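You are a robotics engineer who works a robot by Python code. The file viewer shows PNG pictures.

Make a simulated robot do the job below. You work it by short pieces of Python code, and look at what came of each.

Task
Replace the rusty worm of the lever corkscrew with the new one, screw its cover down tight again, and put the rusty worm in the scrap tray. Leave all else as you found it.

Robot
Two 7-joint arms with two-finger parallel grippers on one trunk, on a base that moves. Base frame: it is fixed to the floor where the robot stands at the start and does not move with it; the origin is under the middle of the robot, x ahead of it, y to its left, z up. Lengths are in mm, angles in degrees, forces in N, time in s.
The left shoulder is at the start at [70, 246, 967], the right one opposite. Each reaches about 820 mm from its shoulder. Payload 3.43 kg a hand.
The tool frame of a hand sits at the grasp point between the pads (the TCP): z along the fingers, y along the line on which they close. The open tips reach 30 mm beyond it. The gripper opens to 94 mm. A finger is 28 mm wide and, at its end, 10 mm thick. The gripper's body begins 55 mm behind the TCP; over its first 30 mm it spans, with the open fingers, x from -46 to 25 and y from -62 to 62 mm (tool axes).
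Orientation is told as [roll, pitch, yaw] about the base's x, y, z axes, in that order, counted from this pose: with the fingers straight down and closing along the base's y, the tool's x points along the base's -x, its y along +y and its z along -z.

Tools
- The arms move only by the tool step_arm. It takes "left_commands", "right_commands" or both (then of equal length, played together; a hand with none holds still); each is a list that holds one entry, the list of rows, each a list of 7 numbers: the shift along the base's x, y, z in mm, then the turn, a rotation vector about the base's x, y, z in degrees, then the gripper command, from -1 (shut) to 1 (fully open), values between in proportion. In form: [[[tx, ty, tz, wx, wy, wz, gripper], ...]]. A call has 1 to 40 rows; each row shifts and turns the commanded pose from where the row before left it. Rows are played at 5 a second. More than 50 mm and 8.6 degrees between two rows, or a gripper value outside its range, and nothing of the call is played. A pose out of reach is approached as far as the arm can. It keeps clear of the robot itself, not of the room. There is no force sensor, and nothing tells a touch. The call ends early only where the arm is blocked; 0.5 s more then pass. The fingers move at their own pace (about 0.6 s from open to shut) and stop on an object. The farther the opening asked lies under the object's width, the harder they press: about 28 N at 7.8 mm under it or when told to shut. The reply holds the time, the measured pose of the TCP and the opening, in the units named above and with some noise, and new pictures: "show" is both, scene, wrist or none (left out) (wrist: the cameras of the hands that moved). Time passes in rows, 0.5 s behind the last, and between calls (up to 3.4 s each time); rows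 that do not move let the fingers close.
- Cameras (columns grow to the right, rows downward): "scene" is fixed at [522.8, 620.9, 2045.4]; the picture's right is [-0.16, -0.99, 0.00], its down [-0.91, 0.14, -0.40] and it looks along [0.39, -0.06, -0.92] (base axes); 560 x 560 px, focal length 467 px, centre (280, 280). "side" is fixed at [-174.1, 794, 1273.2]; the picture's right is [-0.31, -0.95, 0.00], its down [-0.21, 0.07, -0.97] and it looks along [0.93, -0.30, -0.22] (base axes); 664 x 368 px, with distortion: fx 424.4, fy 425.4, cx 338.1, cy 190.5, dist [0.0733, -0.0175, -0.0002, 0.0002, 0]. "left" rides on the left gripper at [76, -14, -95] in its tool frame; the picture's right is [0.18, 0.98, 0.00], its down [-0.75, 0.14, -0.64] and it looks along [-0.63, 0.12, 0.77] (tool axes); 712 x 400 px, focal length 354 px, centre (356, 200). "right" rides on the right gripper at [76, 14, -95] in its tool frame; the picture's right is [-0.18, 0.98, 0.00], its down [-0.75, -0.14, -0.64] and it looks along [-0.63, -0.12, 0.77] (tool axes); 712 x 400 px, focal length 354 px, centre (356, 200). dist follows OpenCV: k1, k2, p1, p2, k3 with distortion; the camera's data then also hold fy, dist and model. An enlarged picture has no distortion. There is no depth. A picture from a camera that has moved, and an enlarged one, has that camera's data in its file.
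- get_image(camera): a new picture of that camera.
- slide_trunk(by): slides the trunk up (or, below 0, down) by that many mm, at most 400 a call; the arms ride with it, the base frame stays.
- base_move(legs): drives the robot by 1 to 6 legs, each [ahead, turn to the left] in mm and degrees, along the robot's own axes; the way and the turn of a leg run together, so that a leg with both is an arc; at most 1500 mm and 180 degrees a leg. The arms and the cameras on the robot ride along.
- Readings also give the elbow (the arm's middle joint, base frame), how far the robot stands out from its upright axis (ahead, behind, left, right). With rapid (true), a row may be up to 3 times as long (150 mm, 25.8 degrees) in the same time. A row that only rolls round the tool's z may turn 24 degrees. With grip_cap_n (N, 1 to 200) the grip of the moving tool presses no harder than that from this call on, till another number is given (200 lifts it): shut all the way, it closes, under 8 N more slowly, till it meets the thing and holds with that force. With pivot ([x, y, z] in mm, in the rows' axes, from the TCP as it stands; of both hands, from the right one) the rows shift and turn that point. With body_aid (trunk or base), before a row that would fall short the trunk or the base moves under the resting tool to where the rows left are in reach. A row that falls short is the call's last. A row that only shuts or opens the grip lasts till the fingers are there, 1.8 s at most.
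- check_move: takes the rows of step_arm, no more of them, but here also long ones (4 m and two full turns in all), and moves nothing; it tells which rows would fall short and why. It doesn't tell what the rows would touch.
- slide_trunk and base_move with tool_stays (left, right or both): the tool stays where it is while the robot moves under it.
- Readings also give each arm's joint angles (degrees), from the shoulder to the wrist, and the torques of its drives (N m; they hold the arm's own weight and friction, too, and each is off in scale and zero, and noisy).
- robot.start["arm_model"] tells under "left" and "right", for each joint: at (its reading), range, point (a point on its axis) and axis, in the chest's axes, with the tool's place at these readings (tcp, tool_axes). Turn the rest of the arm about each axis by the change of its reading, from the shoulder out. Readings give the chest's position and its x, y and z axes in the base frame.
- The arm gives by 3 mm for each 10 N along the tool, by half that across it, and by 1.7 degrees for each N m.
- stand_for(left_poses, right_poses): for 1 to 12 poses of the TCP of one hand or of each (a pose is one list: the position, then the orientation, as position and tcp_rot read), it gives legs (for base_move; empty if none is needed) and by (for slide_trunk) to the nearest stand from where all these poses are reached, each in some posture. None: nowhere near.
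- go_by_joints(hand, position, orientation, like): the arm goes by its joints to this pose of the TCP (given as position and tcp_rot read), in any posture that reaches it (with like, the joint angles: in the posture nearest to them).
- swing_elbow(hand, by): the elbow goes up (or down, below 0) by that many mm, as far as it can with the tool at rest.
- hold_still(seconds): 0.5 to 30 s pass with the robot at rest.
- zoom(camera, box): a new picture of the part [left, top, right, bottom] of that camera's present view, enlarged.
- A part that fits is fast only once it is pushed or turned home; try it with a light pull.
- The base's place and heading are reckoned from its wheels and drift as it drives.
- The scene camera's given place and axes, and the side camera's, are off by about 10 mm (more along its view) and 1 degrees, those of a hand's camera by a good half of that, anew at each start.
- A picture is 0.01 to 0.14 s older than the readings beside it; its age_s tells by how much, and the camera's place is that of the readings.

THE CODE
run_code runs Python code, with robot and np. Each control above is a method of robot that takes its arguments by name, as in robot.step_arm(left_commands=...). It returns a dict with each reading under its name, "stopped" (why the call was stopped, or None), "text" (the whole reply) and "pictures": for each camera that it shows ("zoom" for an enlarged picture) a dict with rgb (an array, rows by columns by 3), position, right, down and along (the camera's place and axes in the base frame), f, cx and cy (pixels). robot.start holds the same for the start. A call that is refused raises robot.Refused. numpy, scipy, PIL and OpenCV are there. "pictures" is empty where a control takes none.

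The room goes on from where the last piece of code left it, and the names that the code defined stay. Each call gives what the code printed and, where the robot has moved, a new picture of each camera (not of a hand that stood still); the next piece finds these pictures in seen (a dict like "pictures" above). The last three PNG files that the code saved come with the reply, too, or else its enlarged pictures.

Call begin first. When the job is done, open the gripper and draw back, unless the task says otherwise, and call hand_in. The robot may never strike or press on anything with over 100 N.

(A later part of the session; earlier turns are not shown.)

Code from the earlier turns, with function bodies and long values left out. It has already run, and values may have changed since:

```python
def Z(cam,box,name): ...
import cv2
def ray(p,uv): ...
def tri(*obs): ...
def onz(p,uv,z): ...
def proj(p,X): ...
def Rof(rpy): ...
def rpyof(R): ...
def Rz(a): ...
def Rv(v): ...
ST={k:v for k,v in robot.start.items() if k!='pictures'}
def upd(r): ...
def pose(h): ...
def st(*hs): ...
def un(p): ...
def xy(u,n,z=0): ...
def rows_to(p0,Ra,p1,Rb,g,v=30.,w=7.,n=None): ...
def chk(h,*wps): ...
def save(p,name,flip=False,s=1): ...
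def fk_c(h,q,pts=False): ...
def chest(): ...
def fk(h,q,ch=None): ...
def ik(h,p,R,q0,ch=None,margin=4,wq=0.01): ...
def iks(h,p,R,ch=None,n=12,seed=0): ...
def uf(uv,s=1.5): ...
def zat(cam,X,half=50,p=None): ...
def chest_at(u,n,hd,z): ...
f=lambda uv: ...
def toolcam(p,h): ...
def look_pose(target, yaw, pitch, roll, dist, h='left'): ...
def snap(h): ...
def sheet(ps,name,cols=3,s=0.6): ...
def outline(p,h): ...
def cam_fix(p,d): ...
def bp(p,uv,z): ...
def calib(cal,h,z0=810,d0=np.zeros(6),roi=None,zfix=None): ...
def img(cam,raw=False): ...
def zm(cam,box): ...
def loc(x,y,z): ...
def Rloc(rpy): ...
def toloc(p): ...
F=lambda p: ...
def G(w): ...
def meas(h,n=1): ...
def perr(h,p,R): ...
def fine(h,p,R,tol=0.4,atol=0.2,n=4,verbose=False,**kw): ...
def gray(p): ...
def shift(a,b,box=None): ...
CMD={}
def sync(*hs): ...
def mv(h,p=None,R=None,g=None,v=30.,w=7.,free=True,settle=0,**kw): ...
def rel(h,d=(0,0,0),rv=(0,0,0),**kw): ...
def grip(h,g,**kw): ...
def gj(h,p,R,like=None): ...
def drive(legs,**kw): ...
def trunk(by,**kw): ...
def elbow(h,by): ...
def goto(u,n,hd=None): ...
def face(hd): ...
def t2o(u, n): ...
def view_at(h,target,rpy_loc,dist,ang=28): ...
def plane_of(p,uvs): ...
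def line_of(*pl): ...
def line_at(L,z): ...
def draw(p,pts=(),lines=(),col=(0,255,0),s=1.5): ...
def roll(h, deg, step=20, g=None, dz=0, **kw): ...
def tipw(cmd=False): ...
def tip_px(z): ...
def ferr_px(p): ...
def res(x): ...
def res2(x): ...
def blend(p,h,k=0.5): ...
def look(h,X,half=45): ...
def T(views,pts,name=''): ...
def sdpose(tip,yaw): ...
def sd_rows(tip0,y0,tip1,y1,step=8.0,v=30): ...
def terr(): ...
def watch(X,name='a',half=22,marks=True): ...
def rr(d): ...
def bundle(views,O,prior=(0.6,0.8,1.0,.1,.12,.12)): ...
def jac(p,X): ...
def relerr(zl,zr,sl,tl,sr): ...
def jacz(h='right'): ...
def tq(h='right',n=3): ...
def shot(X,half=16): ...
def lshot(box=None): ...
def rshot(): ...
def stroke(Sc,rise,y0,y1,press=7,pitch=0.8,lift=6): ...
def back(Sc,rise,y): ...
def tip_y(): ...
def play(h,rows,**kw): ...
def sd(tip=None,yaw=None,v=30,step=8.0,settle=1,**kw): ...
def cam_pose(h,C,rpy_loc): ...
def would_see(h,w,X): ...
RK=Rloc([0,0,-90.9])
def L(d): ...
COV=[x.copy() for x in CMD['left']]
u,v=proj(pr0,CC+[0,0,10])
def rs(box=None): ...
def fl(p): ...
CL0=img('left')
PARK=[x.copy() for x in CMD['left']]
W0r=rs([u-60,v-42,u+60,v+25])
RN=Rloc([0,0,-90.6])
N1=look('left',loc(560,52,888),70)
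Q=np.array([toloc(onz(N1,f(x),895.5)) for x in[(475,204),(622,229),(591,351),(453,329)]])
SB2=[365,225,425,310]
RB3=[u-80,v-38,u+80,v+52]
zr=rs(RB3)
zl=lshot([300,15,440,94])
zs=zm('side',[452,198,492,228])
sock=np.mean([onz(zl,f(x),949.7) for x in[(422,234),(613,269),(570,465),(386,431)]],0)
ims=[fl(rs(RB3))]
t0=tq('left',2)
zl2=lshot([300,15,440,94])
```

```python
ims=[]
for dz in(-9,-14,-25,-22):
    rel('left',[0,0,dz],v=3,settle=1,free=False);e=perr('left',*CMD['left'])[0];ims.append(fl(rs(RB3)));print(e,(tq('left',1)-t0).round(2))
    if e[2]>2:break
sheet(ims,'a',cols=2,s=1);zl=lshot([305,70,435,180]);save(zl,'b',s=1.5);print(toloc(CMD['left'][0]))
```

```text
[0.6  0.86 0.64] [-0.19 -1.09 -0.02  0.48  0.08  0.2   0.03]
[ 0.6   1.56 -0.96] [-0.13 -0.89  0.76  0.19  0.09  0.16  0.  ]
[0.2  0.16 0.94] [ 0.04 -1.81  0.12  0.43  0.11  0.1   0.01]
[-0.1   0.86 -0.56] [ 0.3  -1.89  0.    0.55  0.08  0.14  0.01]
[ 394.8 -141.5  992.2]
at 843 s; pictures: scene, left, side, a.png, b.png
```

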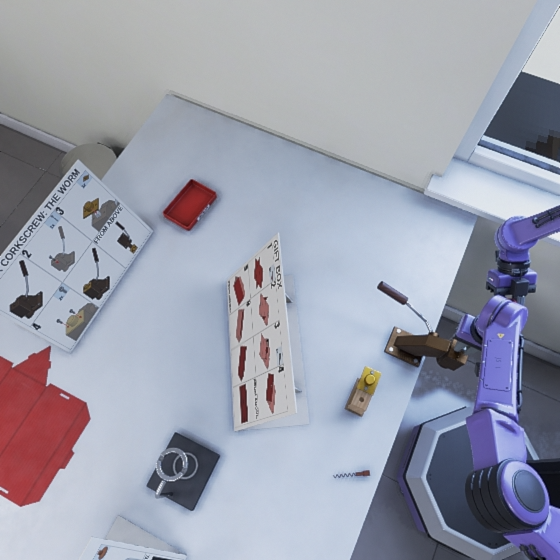

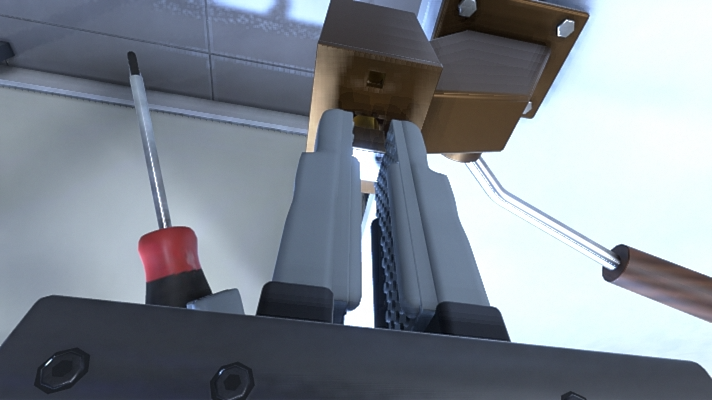

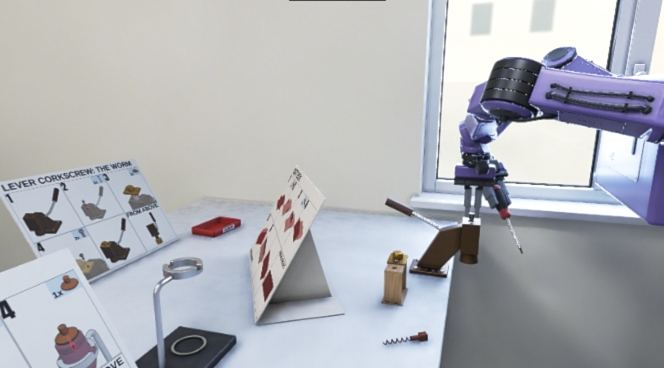

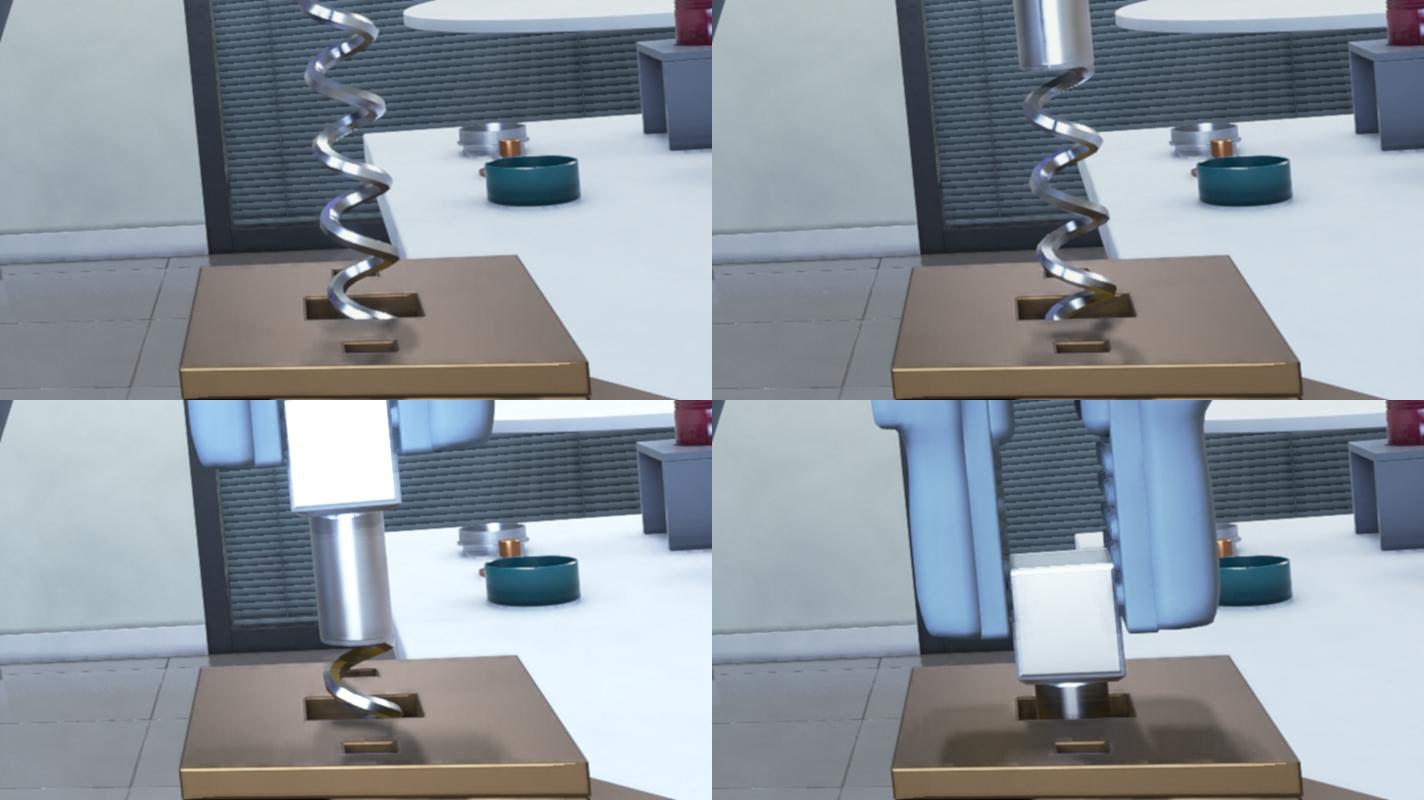

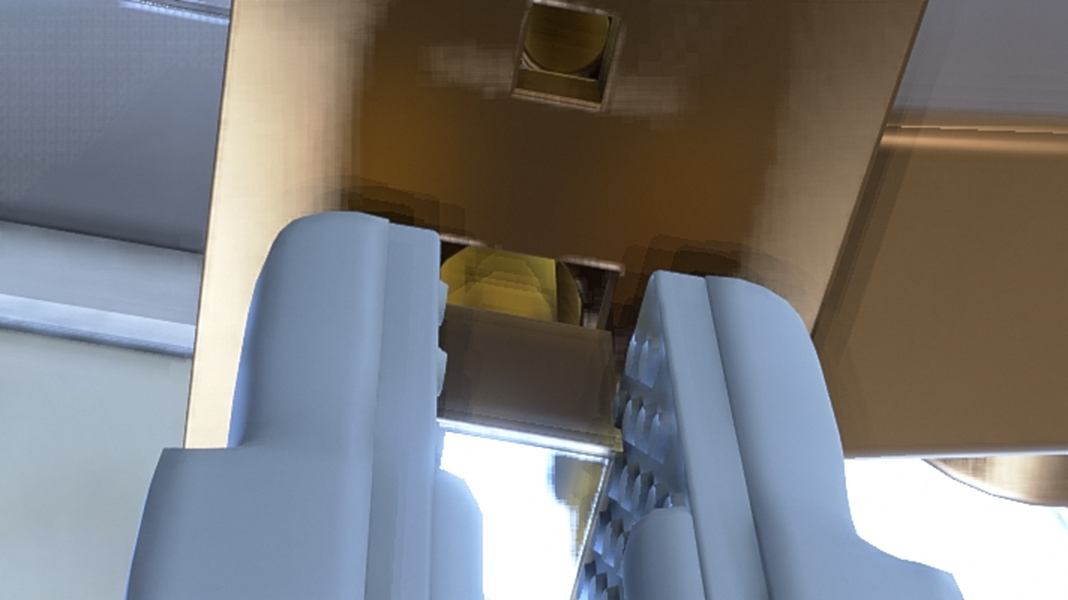

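```python
print('sock edge',toloc(onz(zl,f((530,256)),949.7)),toloc(onz(zl,f((622,270)),949.7)))
for z_ in(953.5,954,955):print('head bottom',toloc(onz(zl,f((530,319)),z_)),toloc(onz(zl,f((612,331)),z_)),'top',toloc(onz(zl,f((530,434)),z_+15.5)))
ims=[];RB4=[u-60,v-40,u+60,v+27];t0=tq('left',2)
for d in([0.3,0,-2.5],[0,0,-2.5],[0,0,-2],[0,0,-2]):
    rel('left',L(d),v=1.3,settle=1,free=False);e=perr('left',*CMD['left'])[0];ims.append(fl(rs(RB4)));dt=tq('left',2)-t0;print(e,dt.round(2))
    if dt[0]<-2.5:break
sheet(ims,'a',cols=2,s=1)
```

```text
sock edge [ 395.7 -133.3  949.7] [ 402.3 -133.3  949.7]
head bottom [ 396.2 -136.1  953.5] [ 402.  -136.1  953.5] top [ 395.8 -135.8  969. ]
head bottom [ 396.1 -135.8  954. ] [ 401.9 -135.8  954. ] top [ 395.7 -135.5  969.5]
head bottom [ 396.  -135.3  955. ] [ 401.7 -135.3  955. ] top [ 395.5 -134.8  970.5]
[-1.    0.56  0.14] [-0.77 -0.35  0.56  0.09  0.08  0.18  0.01]
[-1.    0.56  1.94] [-0.46 -0.61  0.8  -0.08 -0.02  0.36 -0.03]
[-0.5   1.86  1.04] [-1.3  -0.9  -0.54  0.36  0.03  0.09  0.  ]
[-0.8   1.96  2.54] [-0.96 -1.08  1.05  0.16  0.04  0.68 -0.08]
at 853 s; pictures: scene, left, side, a.png
```

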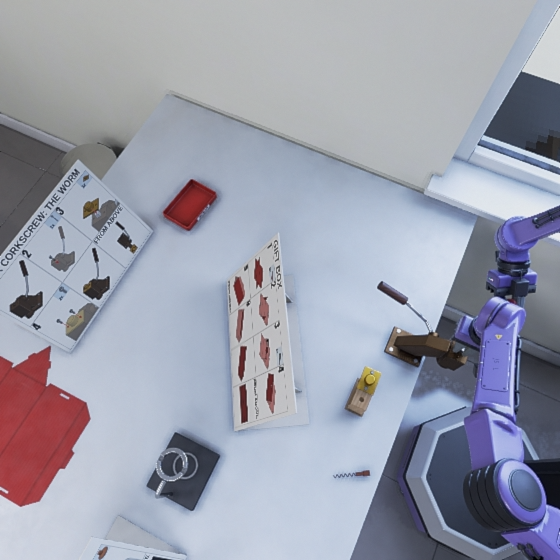

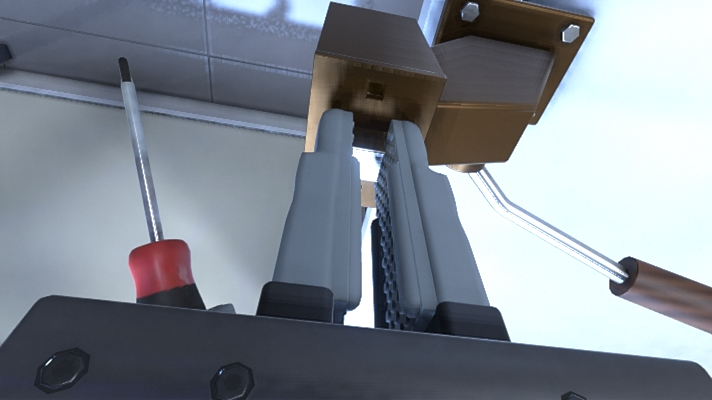

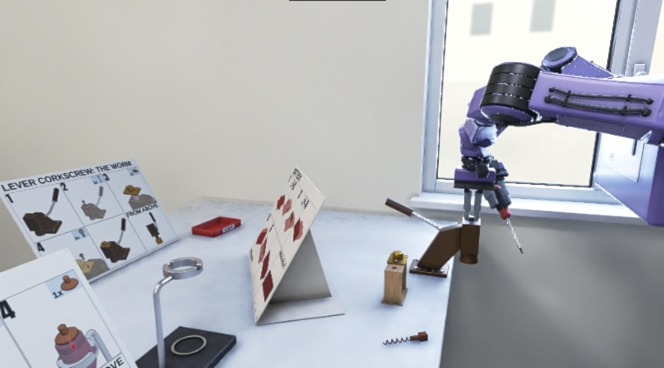

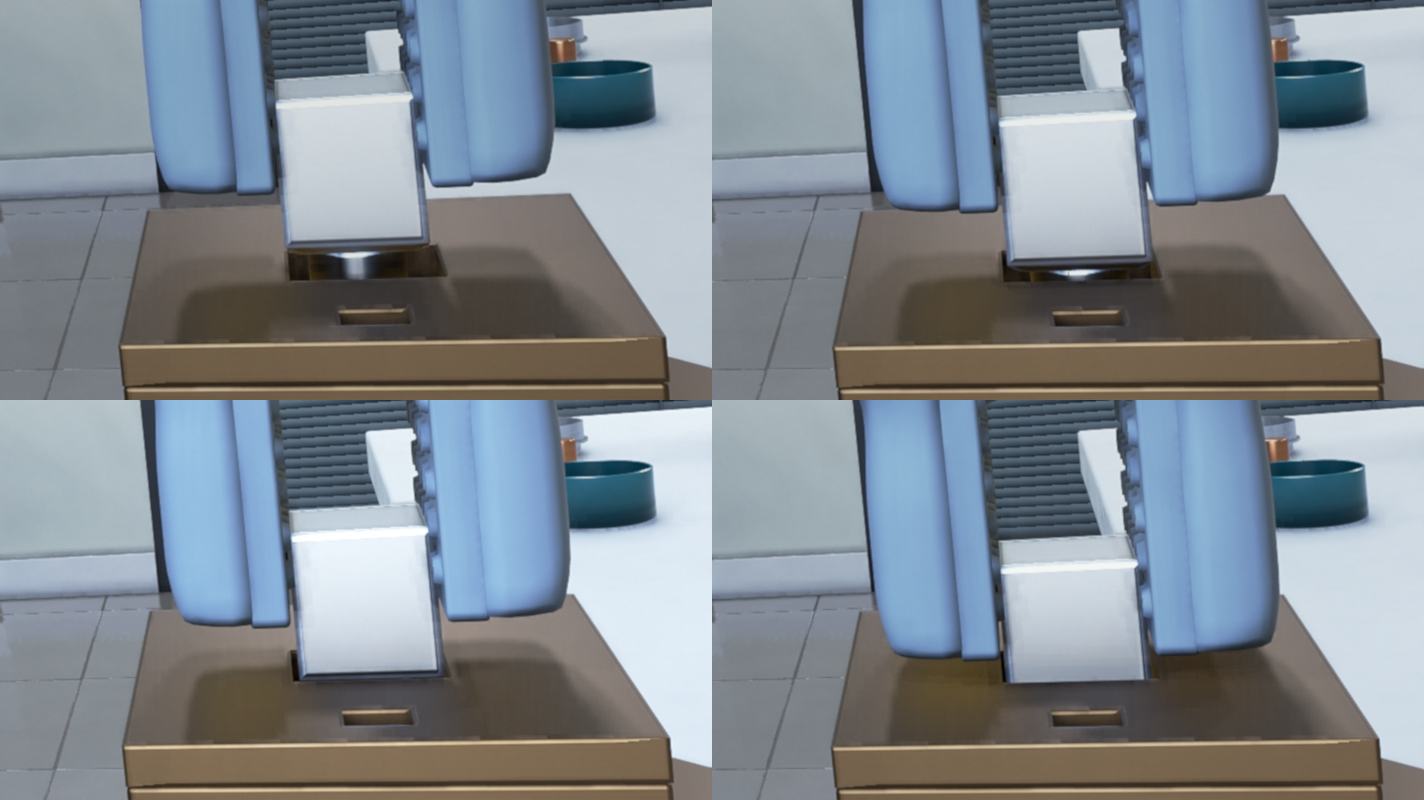

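```python
rel('left',[0,0,-2],v=1,settle=1,free=False);print(perr('left',*CMD['left'])[0],(tq('left',2)-t0).round(2));a=fl(rs([u-60,v-42,u+60,v+25]))
rel('left',[0,0,1.5],v=1,settle=1,free=False)
play('left',[[0,0,0,0,0,0,G(w)] for w in(12,16,20,26,30,30)],grip_cap_n=20)
mv('left',loc(394.7,-147,1015),RK,v=6,settle=1)
b=fl(rs([u-60,v-42,u+60,v+25]));W1=look('left',loc(394.7,-141,953),62)
sheet([a,b,fl(W0r),W1['rgb']],'a',cols=2,s=1)
```

```text
[-0.7   1.06  1.44] [-1.79 -1.65  0.2   0.49  0.12  0.64 -0.07]
at 861 s; pictures: scene, left, side, a.png
```

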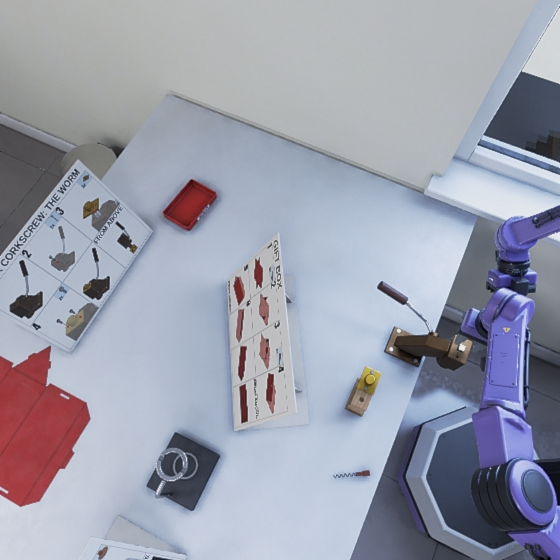

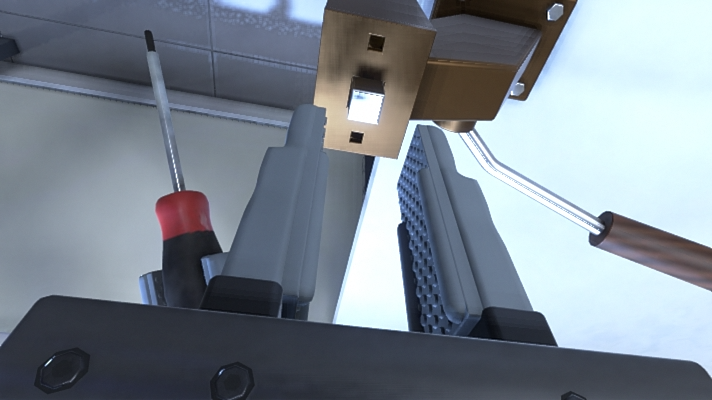

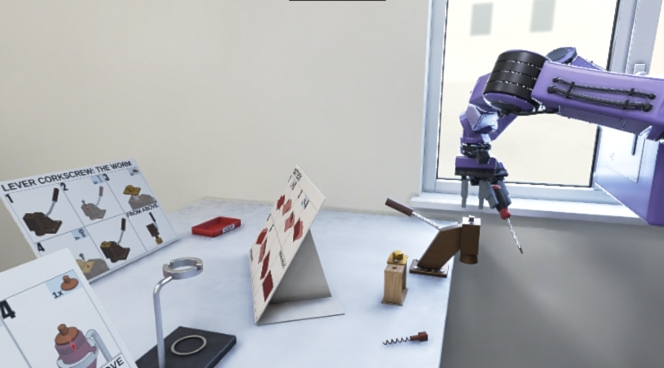

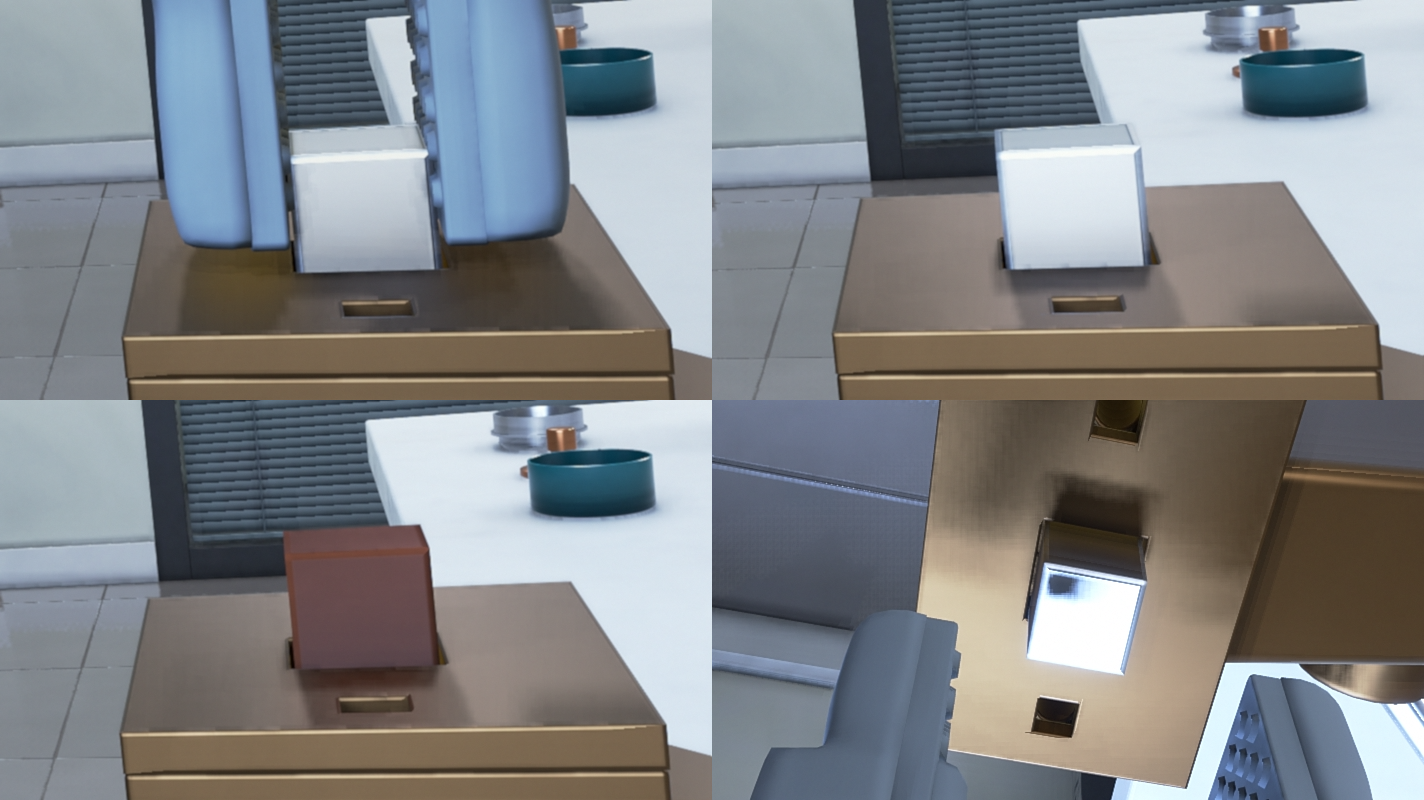

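```python
mv('left',loc(400,-135,1045),RK,v=15,g=G(44));mv('left',PARK[0]+[0,0,110],PARK[1],v=25);mv('left',PARK[0]+[0,0,25],PARK[1],v=15,settle=1)
z=look('left',loc(559,8,890),80);save(z,'a',s=1.5);print(perr('left',*CMD['left']),toloc(PARK[0]))
```

```text
(array([-1.26,  1.29, -0.67]), array([ 0.23,  0.09, -0.35])) [558.6   6.8 914.3]
at 866 s; pictures: scene, left, side, a.png
```

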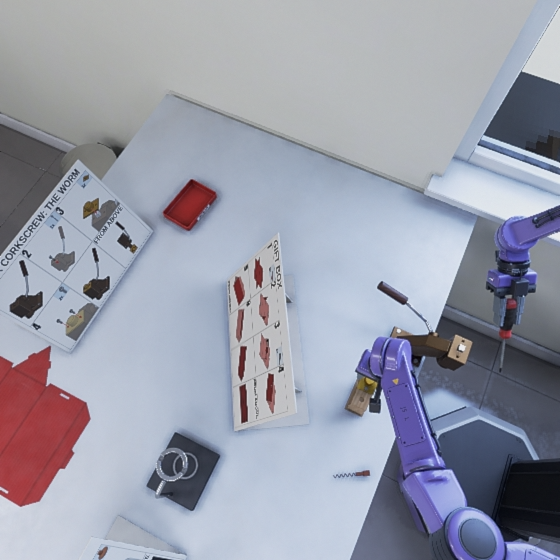

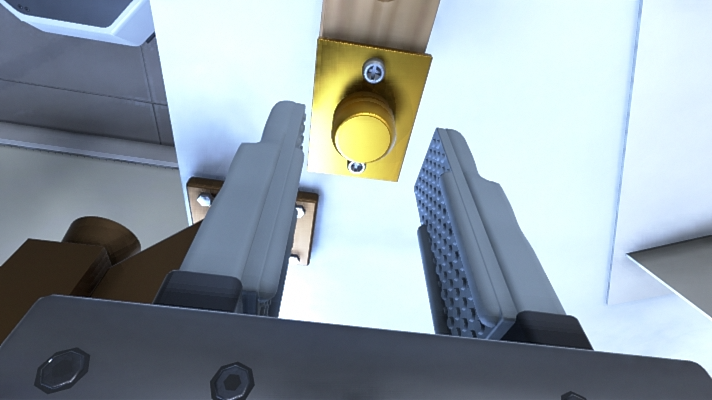

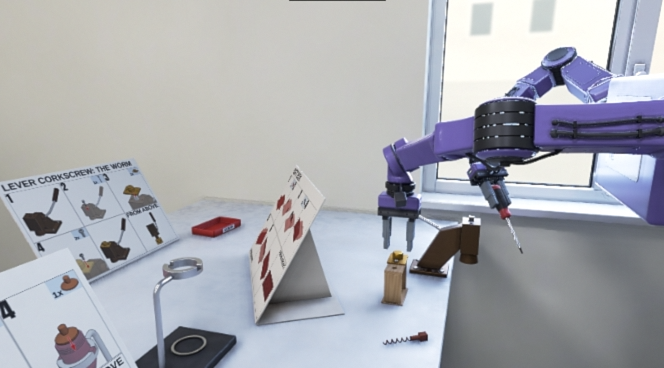

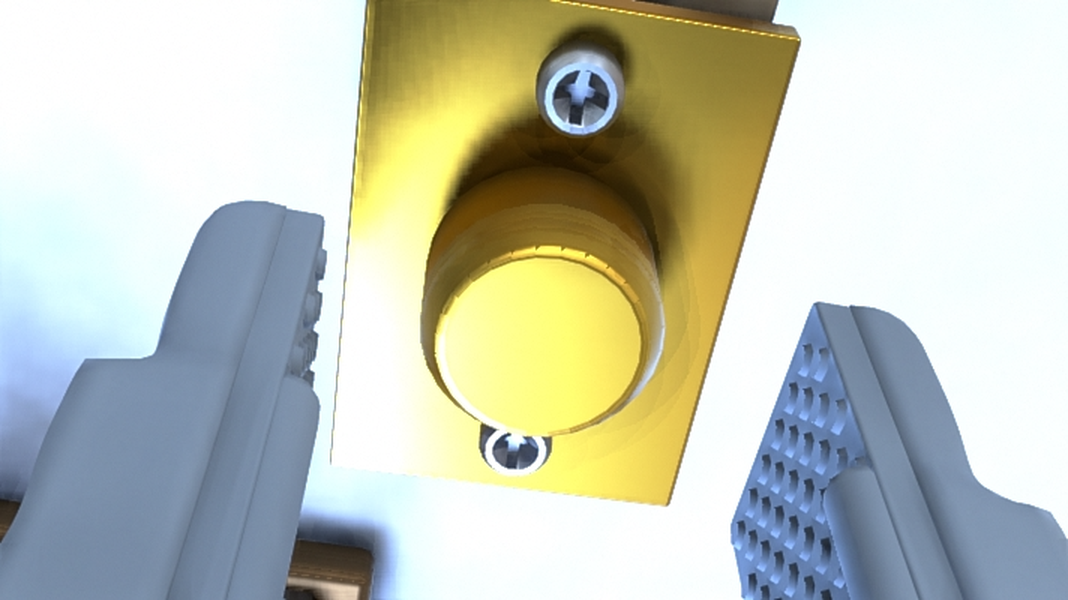

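```python
kn=onz(z,f((538,345)),898.5);tb=(pose('left')[0]+CMD['left'][0])/2;print(toloc(kn),toloc(tb))
a_,b_=onz(z,f((667,505)),883),onz(z,f((800,41)),883);print(toloc(a_),toloc(b_),toloc(onz(z,f((331,462)),883)))
d=np.r_[(kn-tb)[:2],0]
mv('left',PARK[0]+d+[0,0,0.8],v=5,settle=1,free=False)
print(grip('left',-1,grip_cap_n=8));print(grip('left',-1,grip_cap_n=20))
a=img('left');print(shift(CL0,a,[335,60,410,200]))
rel('left',[0,0,5],v=1.5,settle=0,free=False);rel('left',[0,0,10],v=3,settle=0,free=False);rel('left',[0,0,20],v=6,settle=1)
b=img('left');print(shift(CL0,b,[335,60,410,200]));save(zm('side',[378,225,418,275]),'a',s=1.5)
```

```text
[559.2   6.5 898.5] [558.7   7.9 938.9]
[581.4 -22.4 883. ] [580.7  36.1 883. ] [538.6 -22.9 883. ]
25.9
25.6
[ 0.07813298 -5.3871408 ]
[ 0.27390358 -5.622916  ]
at 873 s; pictures: scene, left, side, a.png
```

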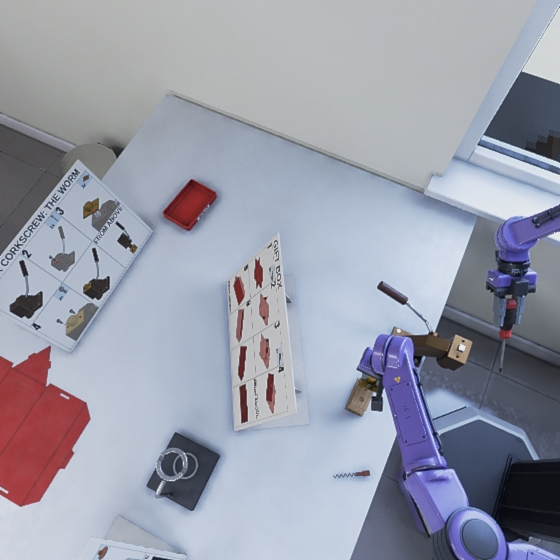

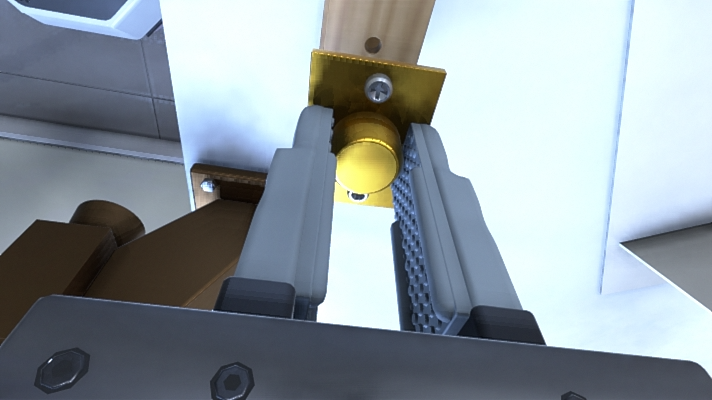

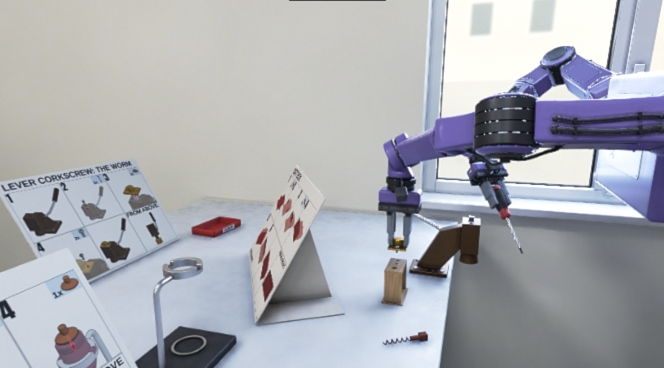

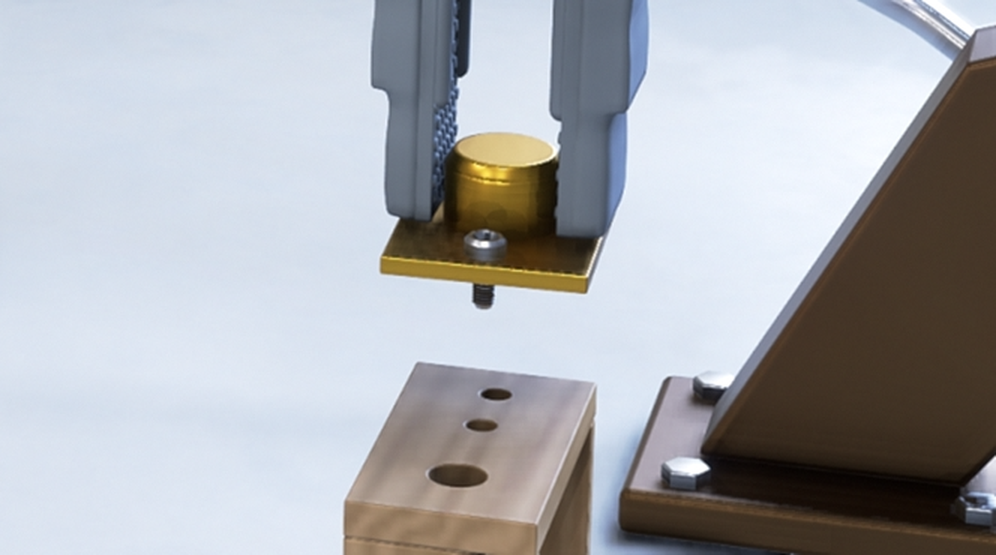

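```python
mv('left',CMD['left'][0]+[0,0,85],v=15)
tgt=COV[0]+L([0.4,-1.6,0]);RKc=Rz(-1.2)@COV[1]
mv('left',tgt+[0,0,50],RKc,v=15);mv('left',tgt+[0,0,24],v=5,settle=1)
zl=lshot([290,15,470,116]);save(zl,'a',s=1.5);zr=rs(RB3);save(fl(zr),'b',s=1.5);save(zm('side',[452,202,492,232]),'c',s=1.5);print(perr('left',*CMD['left']),toloc(CMD['left'][0]))
```

```text
(array([0.04, 0.19, 0.33]), array([ 0.45,  0.13, -0.05])) [ 395.  -143.2 1009.8]
at 881 s; pictures: scene, left, side, a.png, b.png, c.png
```

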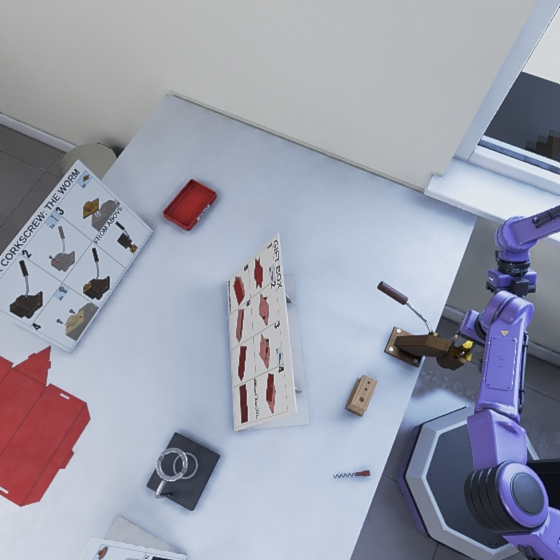

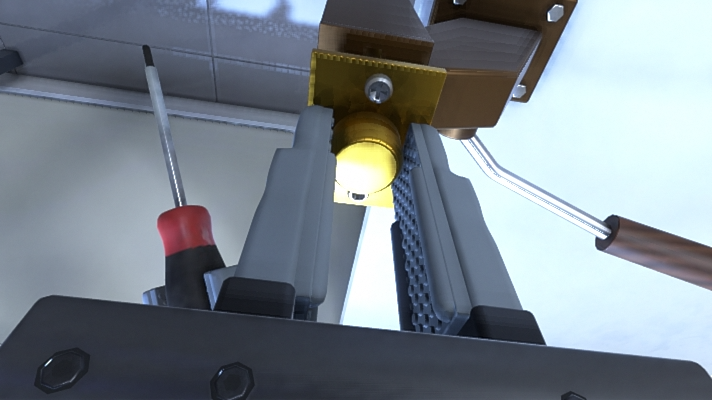

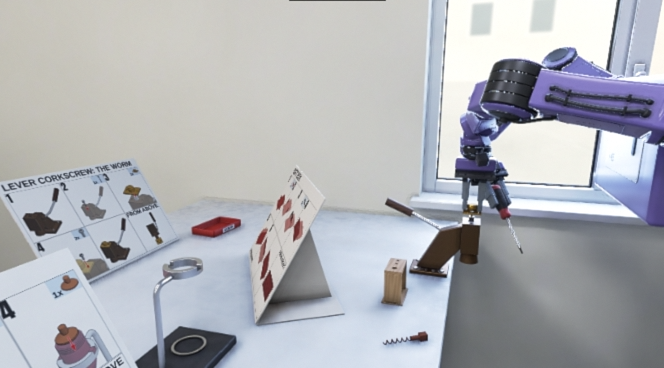

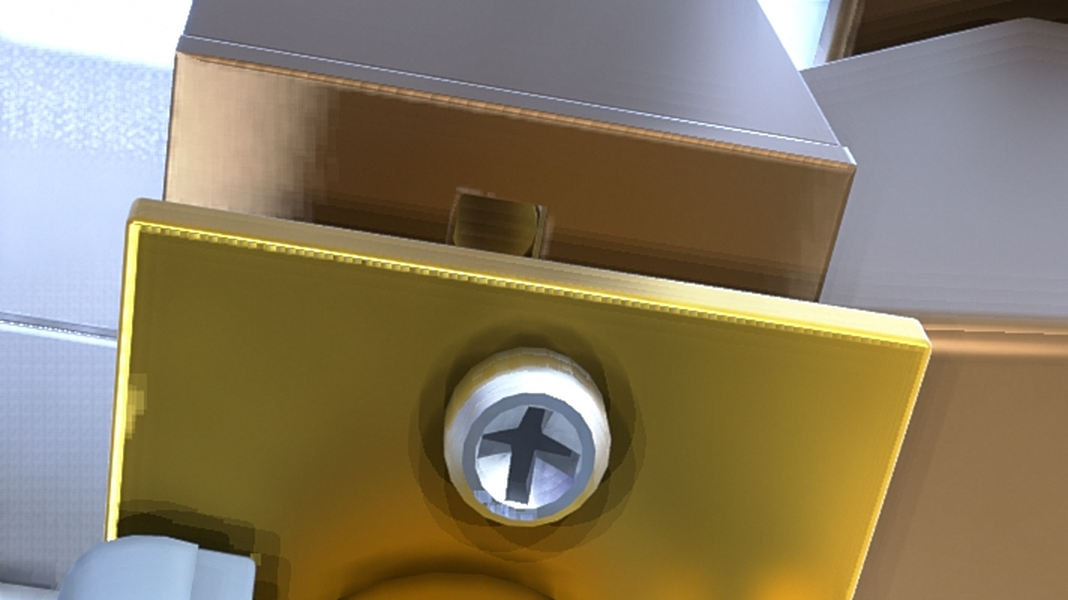

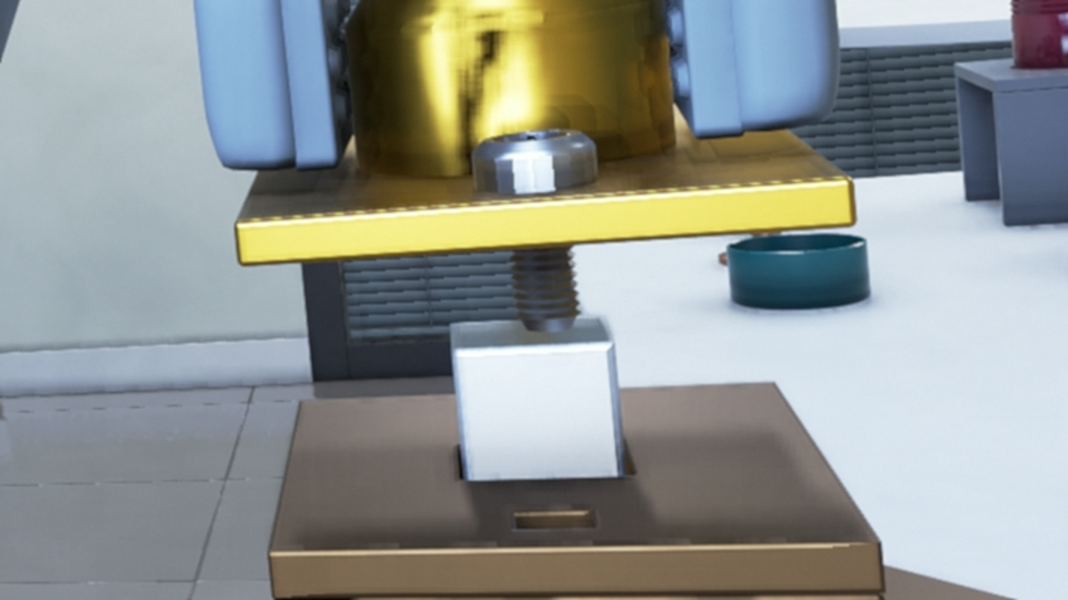

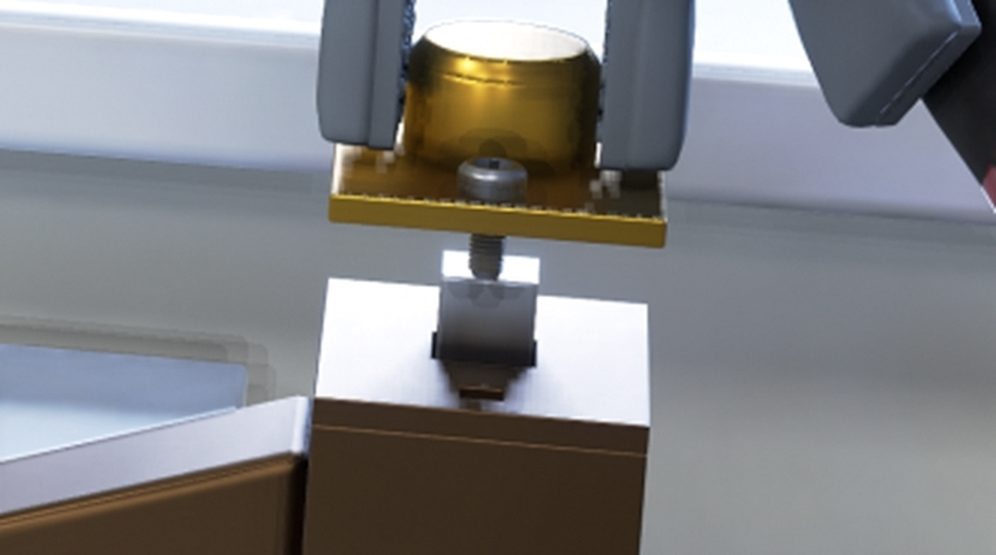

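```python
from scipy.optimize import brentq
def onzf(p,uv,z):
    o,d=ray(p,uv);return o+d*(z-o[2])/d[2]
def tl(p):
    b=ST['robot x, y, heading'];return Rz(-b[2])@(np.array(p)-[b[0],b[1],0])
def cover_off(zl,body,cov,zr=None,bodyr=None,covr=None):
    B=np.array([tl(onzf(zl,f(x),949.7)) for x in body]);wb=np.linalg.norm(B[0]-B[1])
    zc=brentq(lambda z:np.linalg.norm(onzf(zl,f(cov[0]),z)-onzf(zl,f(cov[1]),z))-wb,940,1020)
    C=np.array([tl(onzf(zl,f(x),zc)) for x in cov])
    ang=lambda P:np.degrees(np.arctan2(*(P[1]-P[0])[[1,0]]))
    print('left: width',wb.round(2),'cover top z',round(zc,1),'body-cover',(B.mean(0)-C.mean(0)).round(2),'yaw',(ang(B)-ang(C)).round(2))
    if zr is not None:
        B=np.array([tl(onzf(zr,uf(x),949.7)) for x in bodyr]);yb=B[:,1].mean()
        def ony(uv):
            o,d=ray(zr,uf(uv));o=tl(o);d=Rz(-50.8)@d;return o+d*(yb-o[1])/d[1]
        B=np.array([ony(x) for x in bodyr]);C=np.array([ony(x) for x in covr]);print('right: body-cover',(B.mean(0)-C.mean(0)).round(2),'widths',np.linalg.norm(B[0]-B[1]).round(2),np.linalg.norm(C[0]-C[1]).round(2),'tilt',np.degrees((C[1]-C[0])[2]/42).round(2),np.degrees((B[1]-B[0])[2]/42).round(2))
cover_off(zl,[(176,52),(856,165)],[(129,221),(931,349)],zr,[(270,554),(884,543)],[(235,223),(852,178)])
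```

```text
left: width 43.1 cover top z 977.1 body-cover [  0.08   1.56 -27.37] yaw 0.08
right: body-cover [  0.15   0.   -28.02] widths 43.59 43.57 tilt 0.02 -0.02
at 881 s; pictures: none, as the robot has not moved
```

```python
rel('left',L([0.1,1.3,-6]),v=3,settle=0,free=False);rel('left',L([0,0,-9]),v=3,settle=1,free=False)
zl=lshot([290,15,470,116]);save(zl,'a',s=1.5);zr=rs(RB3);save(fl(zr),'b',s=1.5);save(zm('side',[452,202,492,232]),'c',s=1.5);print(perr('left',*CMD['left']),toloc(CMD['left'][0]))
```

```text
(array([0.54, 0.99, 1.93]), array([ 0.45,  0.13, -0.05])) [ 395.2 -142.   994.8]
at 884 s; pictures: scene, left, side, a.png, b.png, c.png
```

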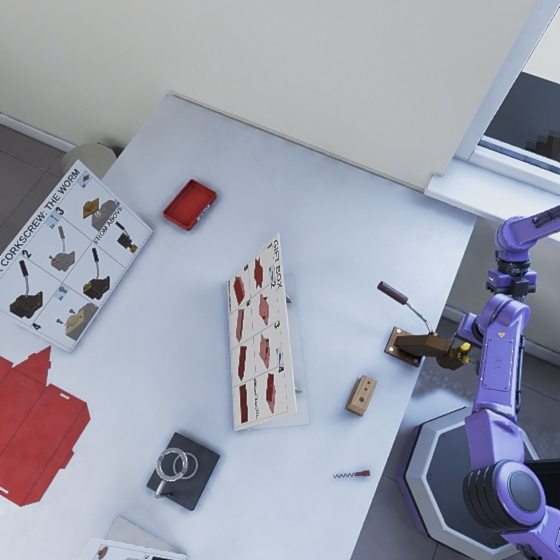

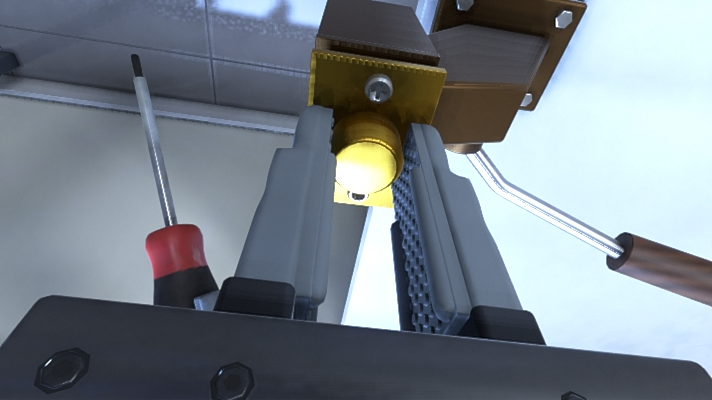

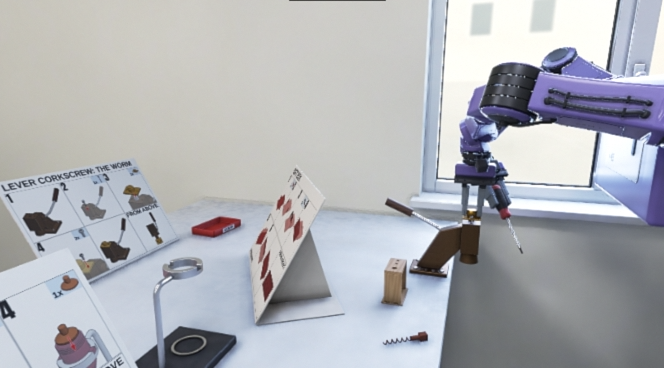

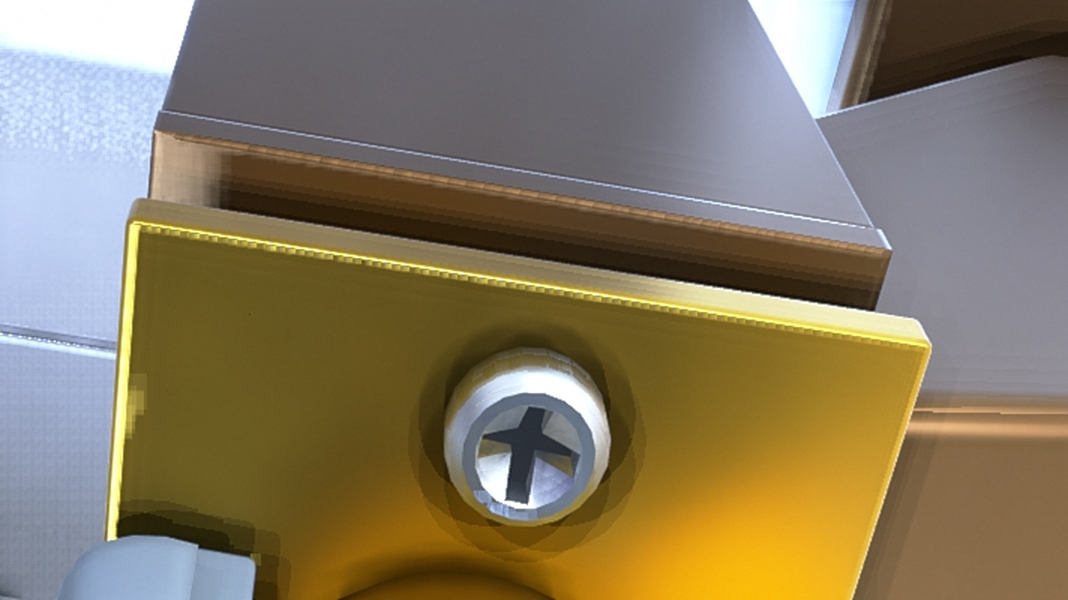

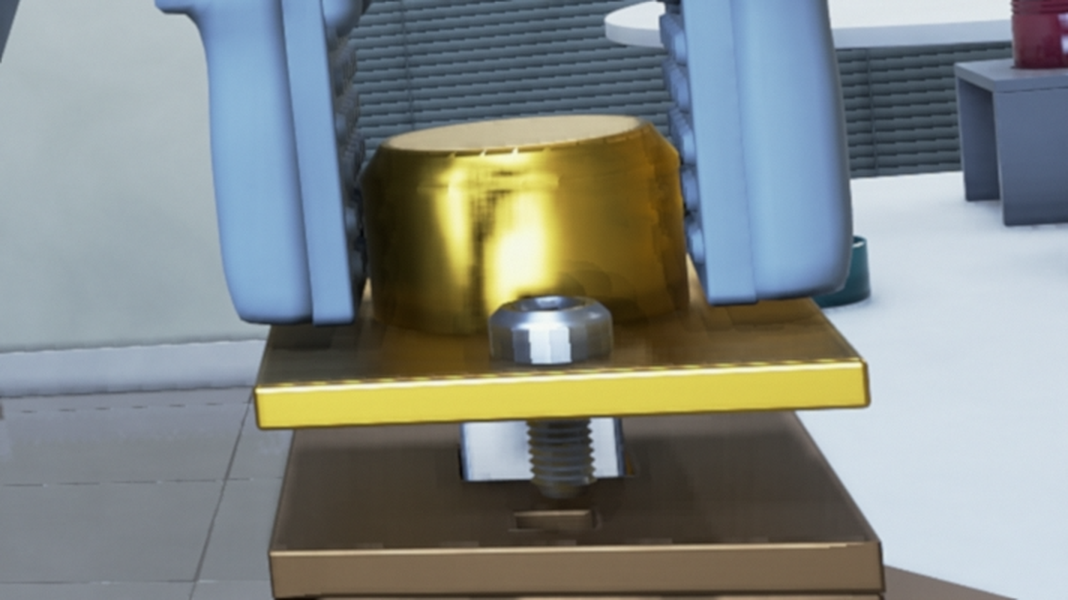

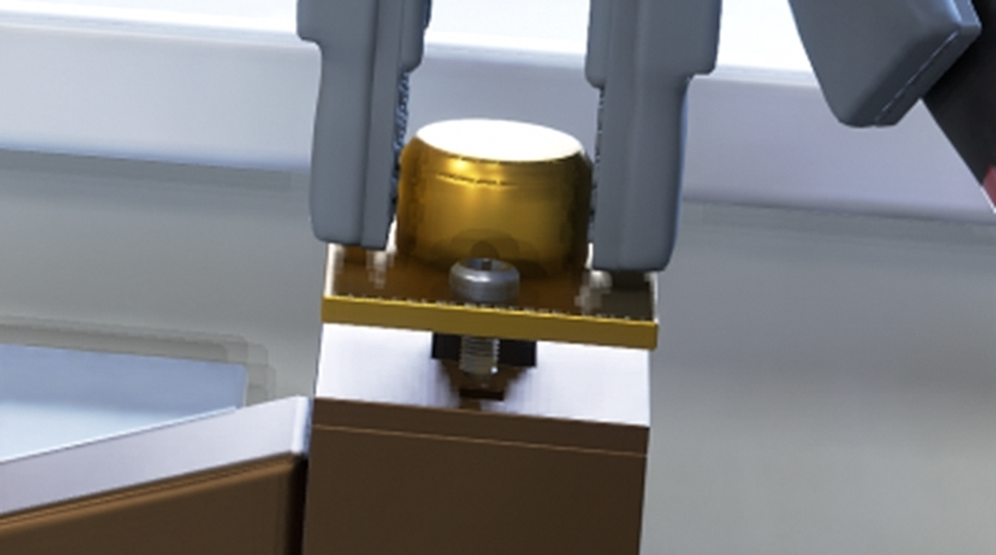

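```python
cover_off(zl,[(155,130),(891,251)],[(129,221),(931,349)],zr,[(270,554),(884,543)],[(254,388),(866,360)])
ims=[];t0=tq('left',2);SB3=[456,208,488,228]
for d in([-0.5,0,-1.5],[0,0,-2.5],[0,0,-2.5]):
    rel('left',L(d),v=1.3,settle=1,free=False);e=perr('left',*CMD['left'])[0];ims+=[fl(rs([u-70,v-42,u+70,v+37])),cv2.resize(zm('side',SB3)['rgb'],(712,400))];dt=tq('left',1)-t0;print(e,dt.round(2))
sheet(ims,'a',cols=2,s=0.9)
```

```text
left: width 43.11 cover top z 963.3 body-cover [  0.09   0.73 -13.61] yaw -0.02
right: body-cover [  0.08   0.   -14.1 ] widths 43.52 43.27 tilt 0.02 -0.02
[0.04 0.09 1.63] [ 0.54 -0.23  0.12 -0.01  0.04  0.    0.01]
[ 0.64 -0.71  1.23] [-0.2  -0.49 -0.22  0.39 -0.03  0.04 -0.03]
[ 1.44 -0.51 -0.17] [ 0.54 -0.46  0.18  0.43  0.01 -0.02 -0.02]
at 891 s; pictures: scene, left, side, a.png
```

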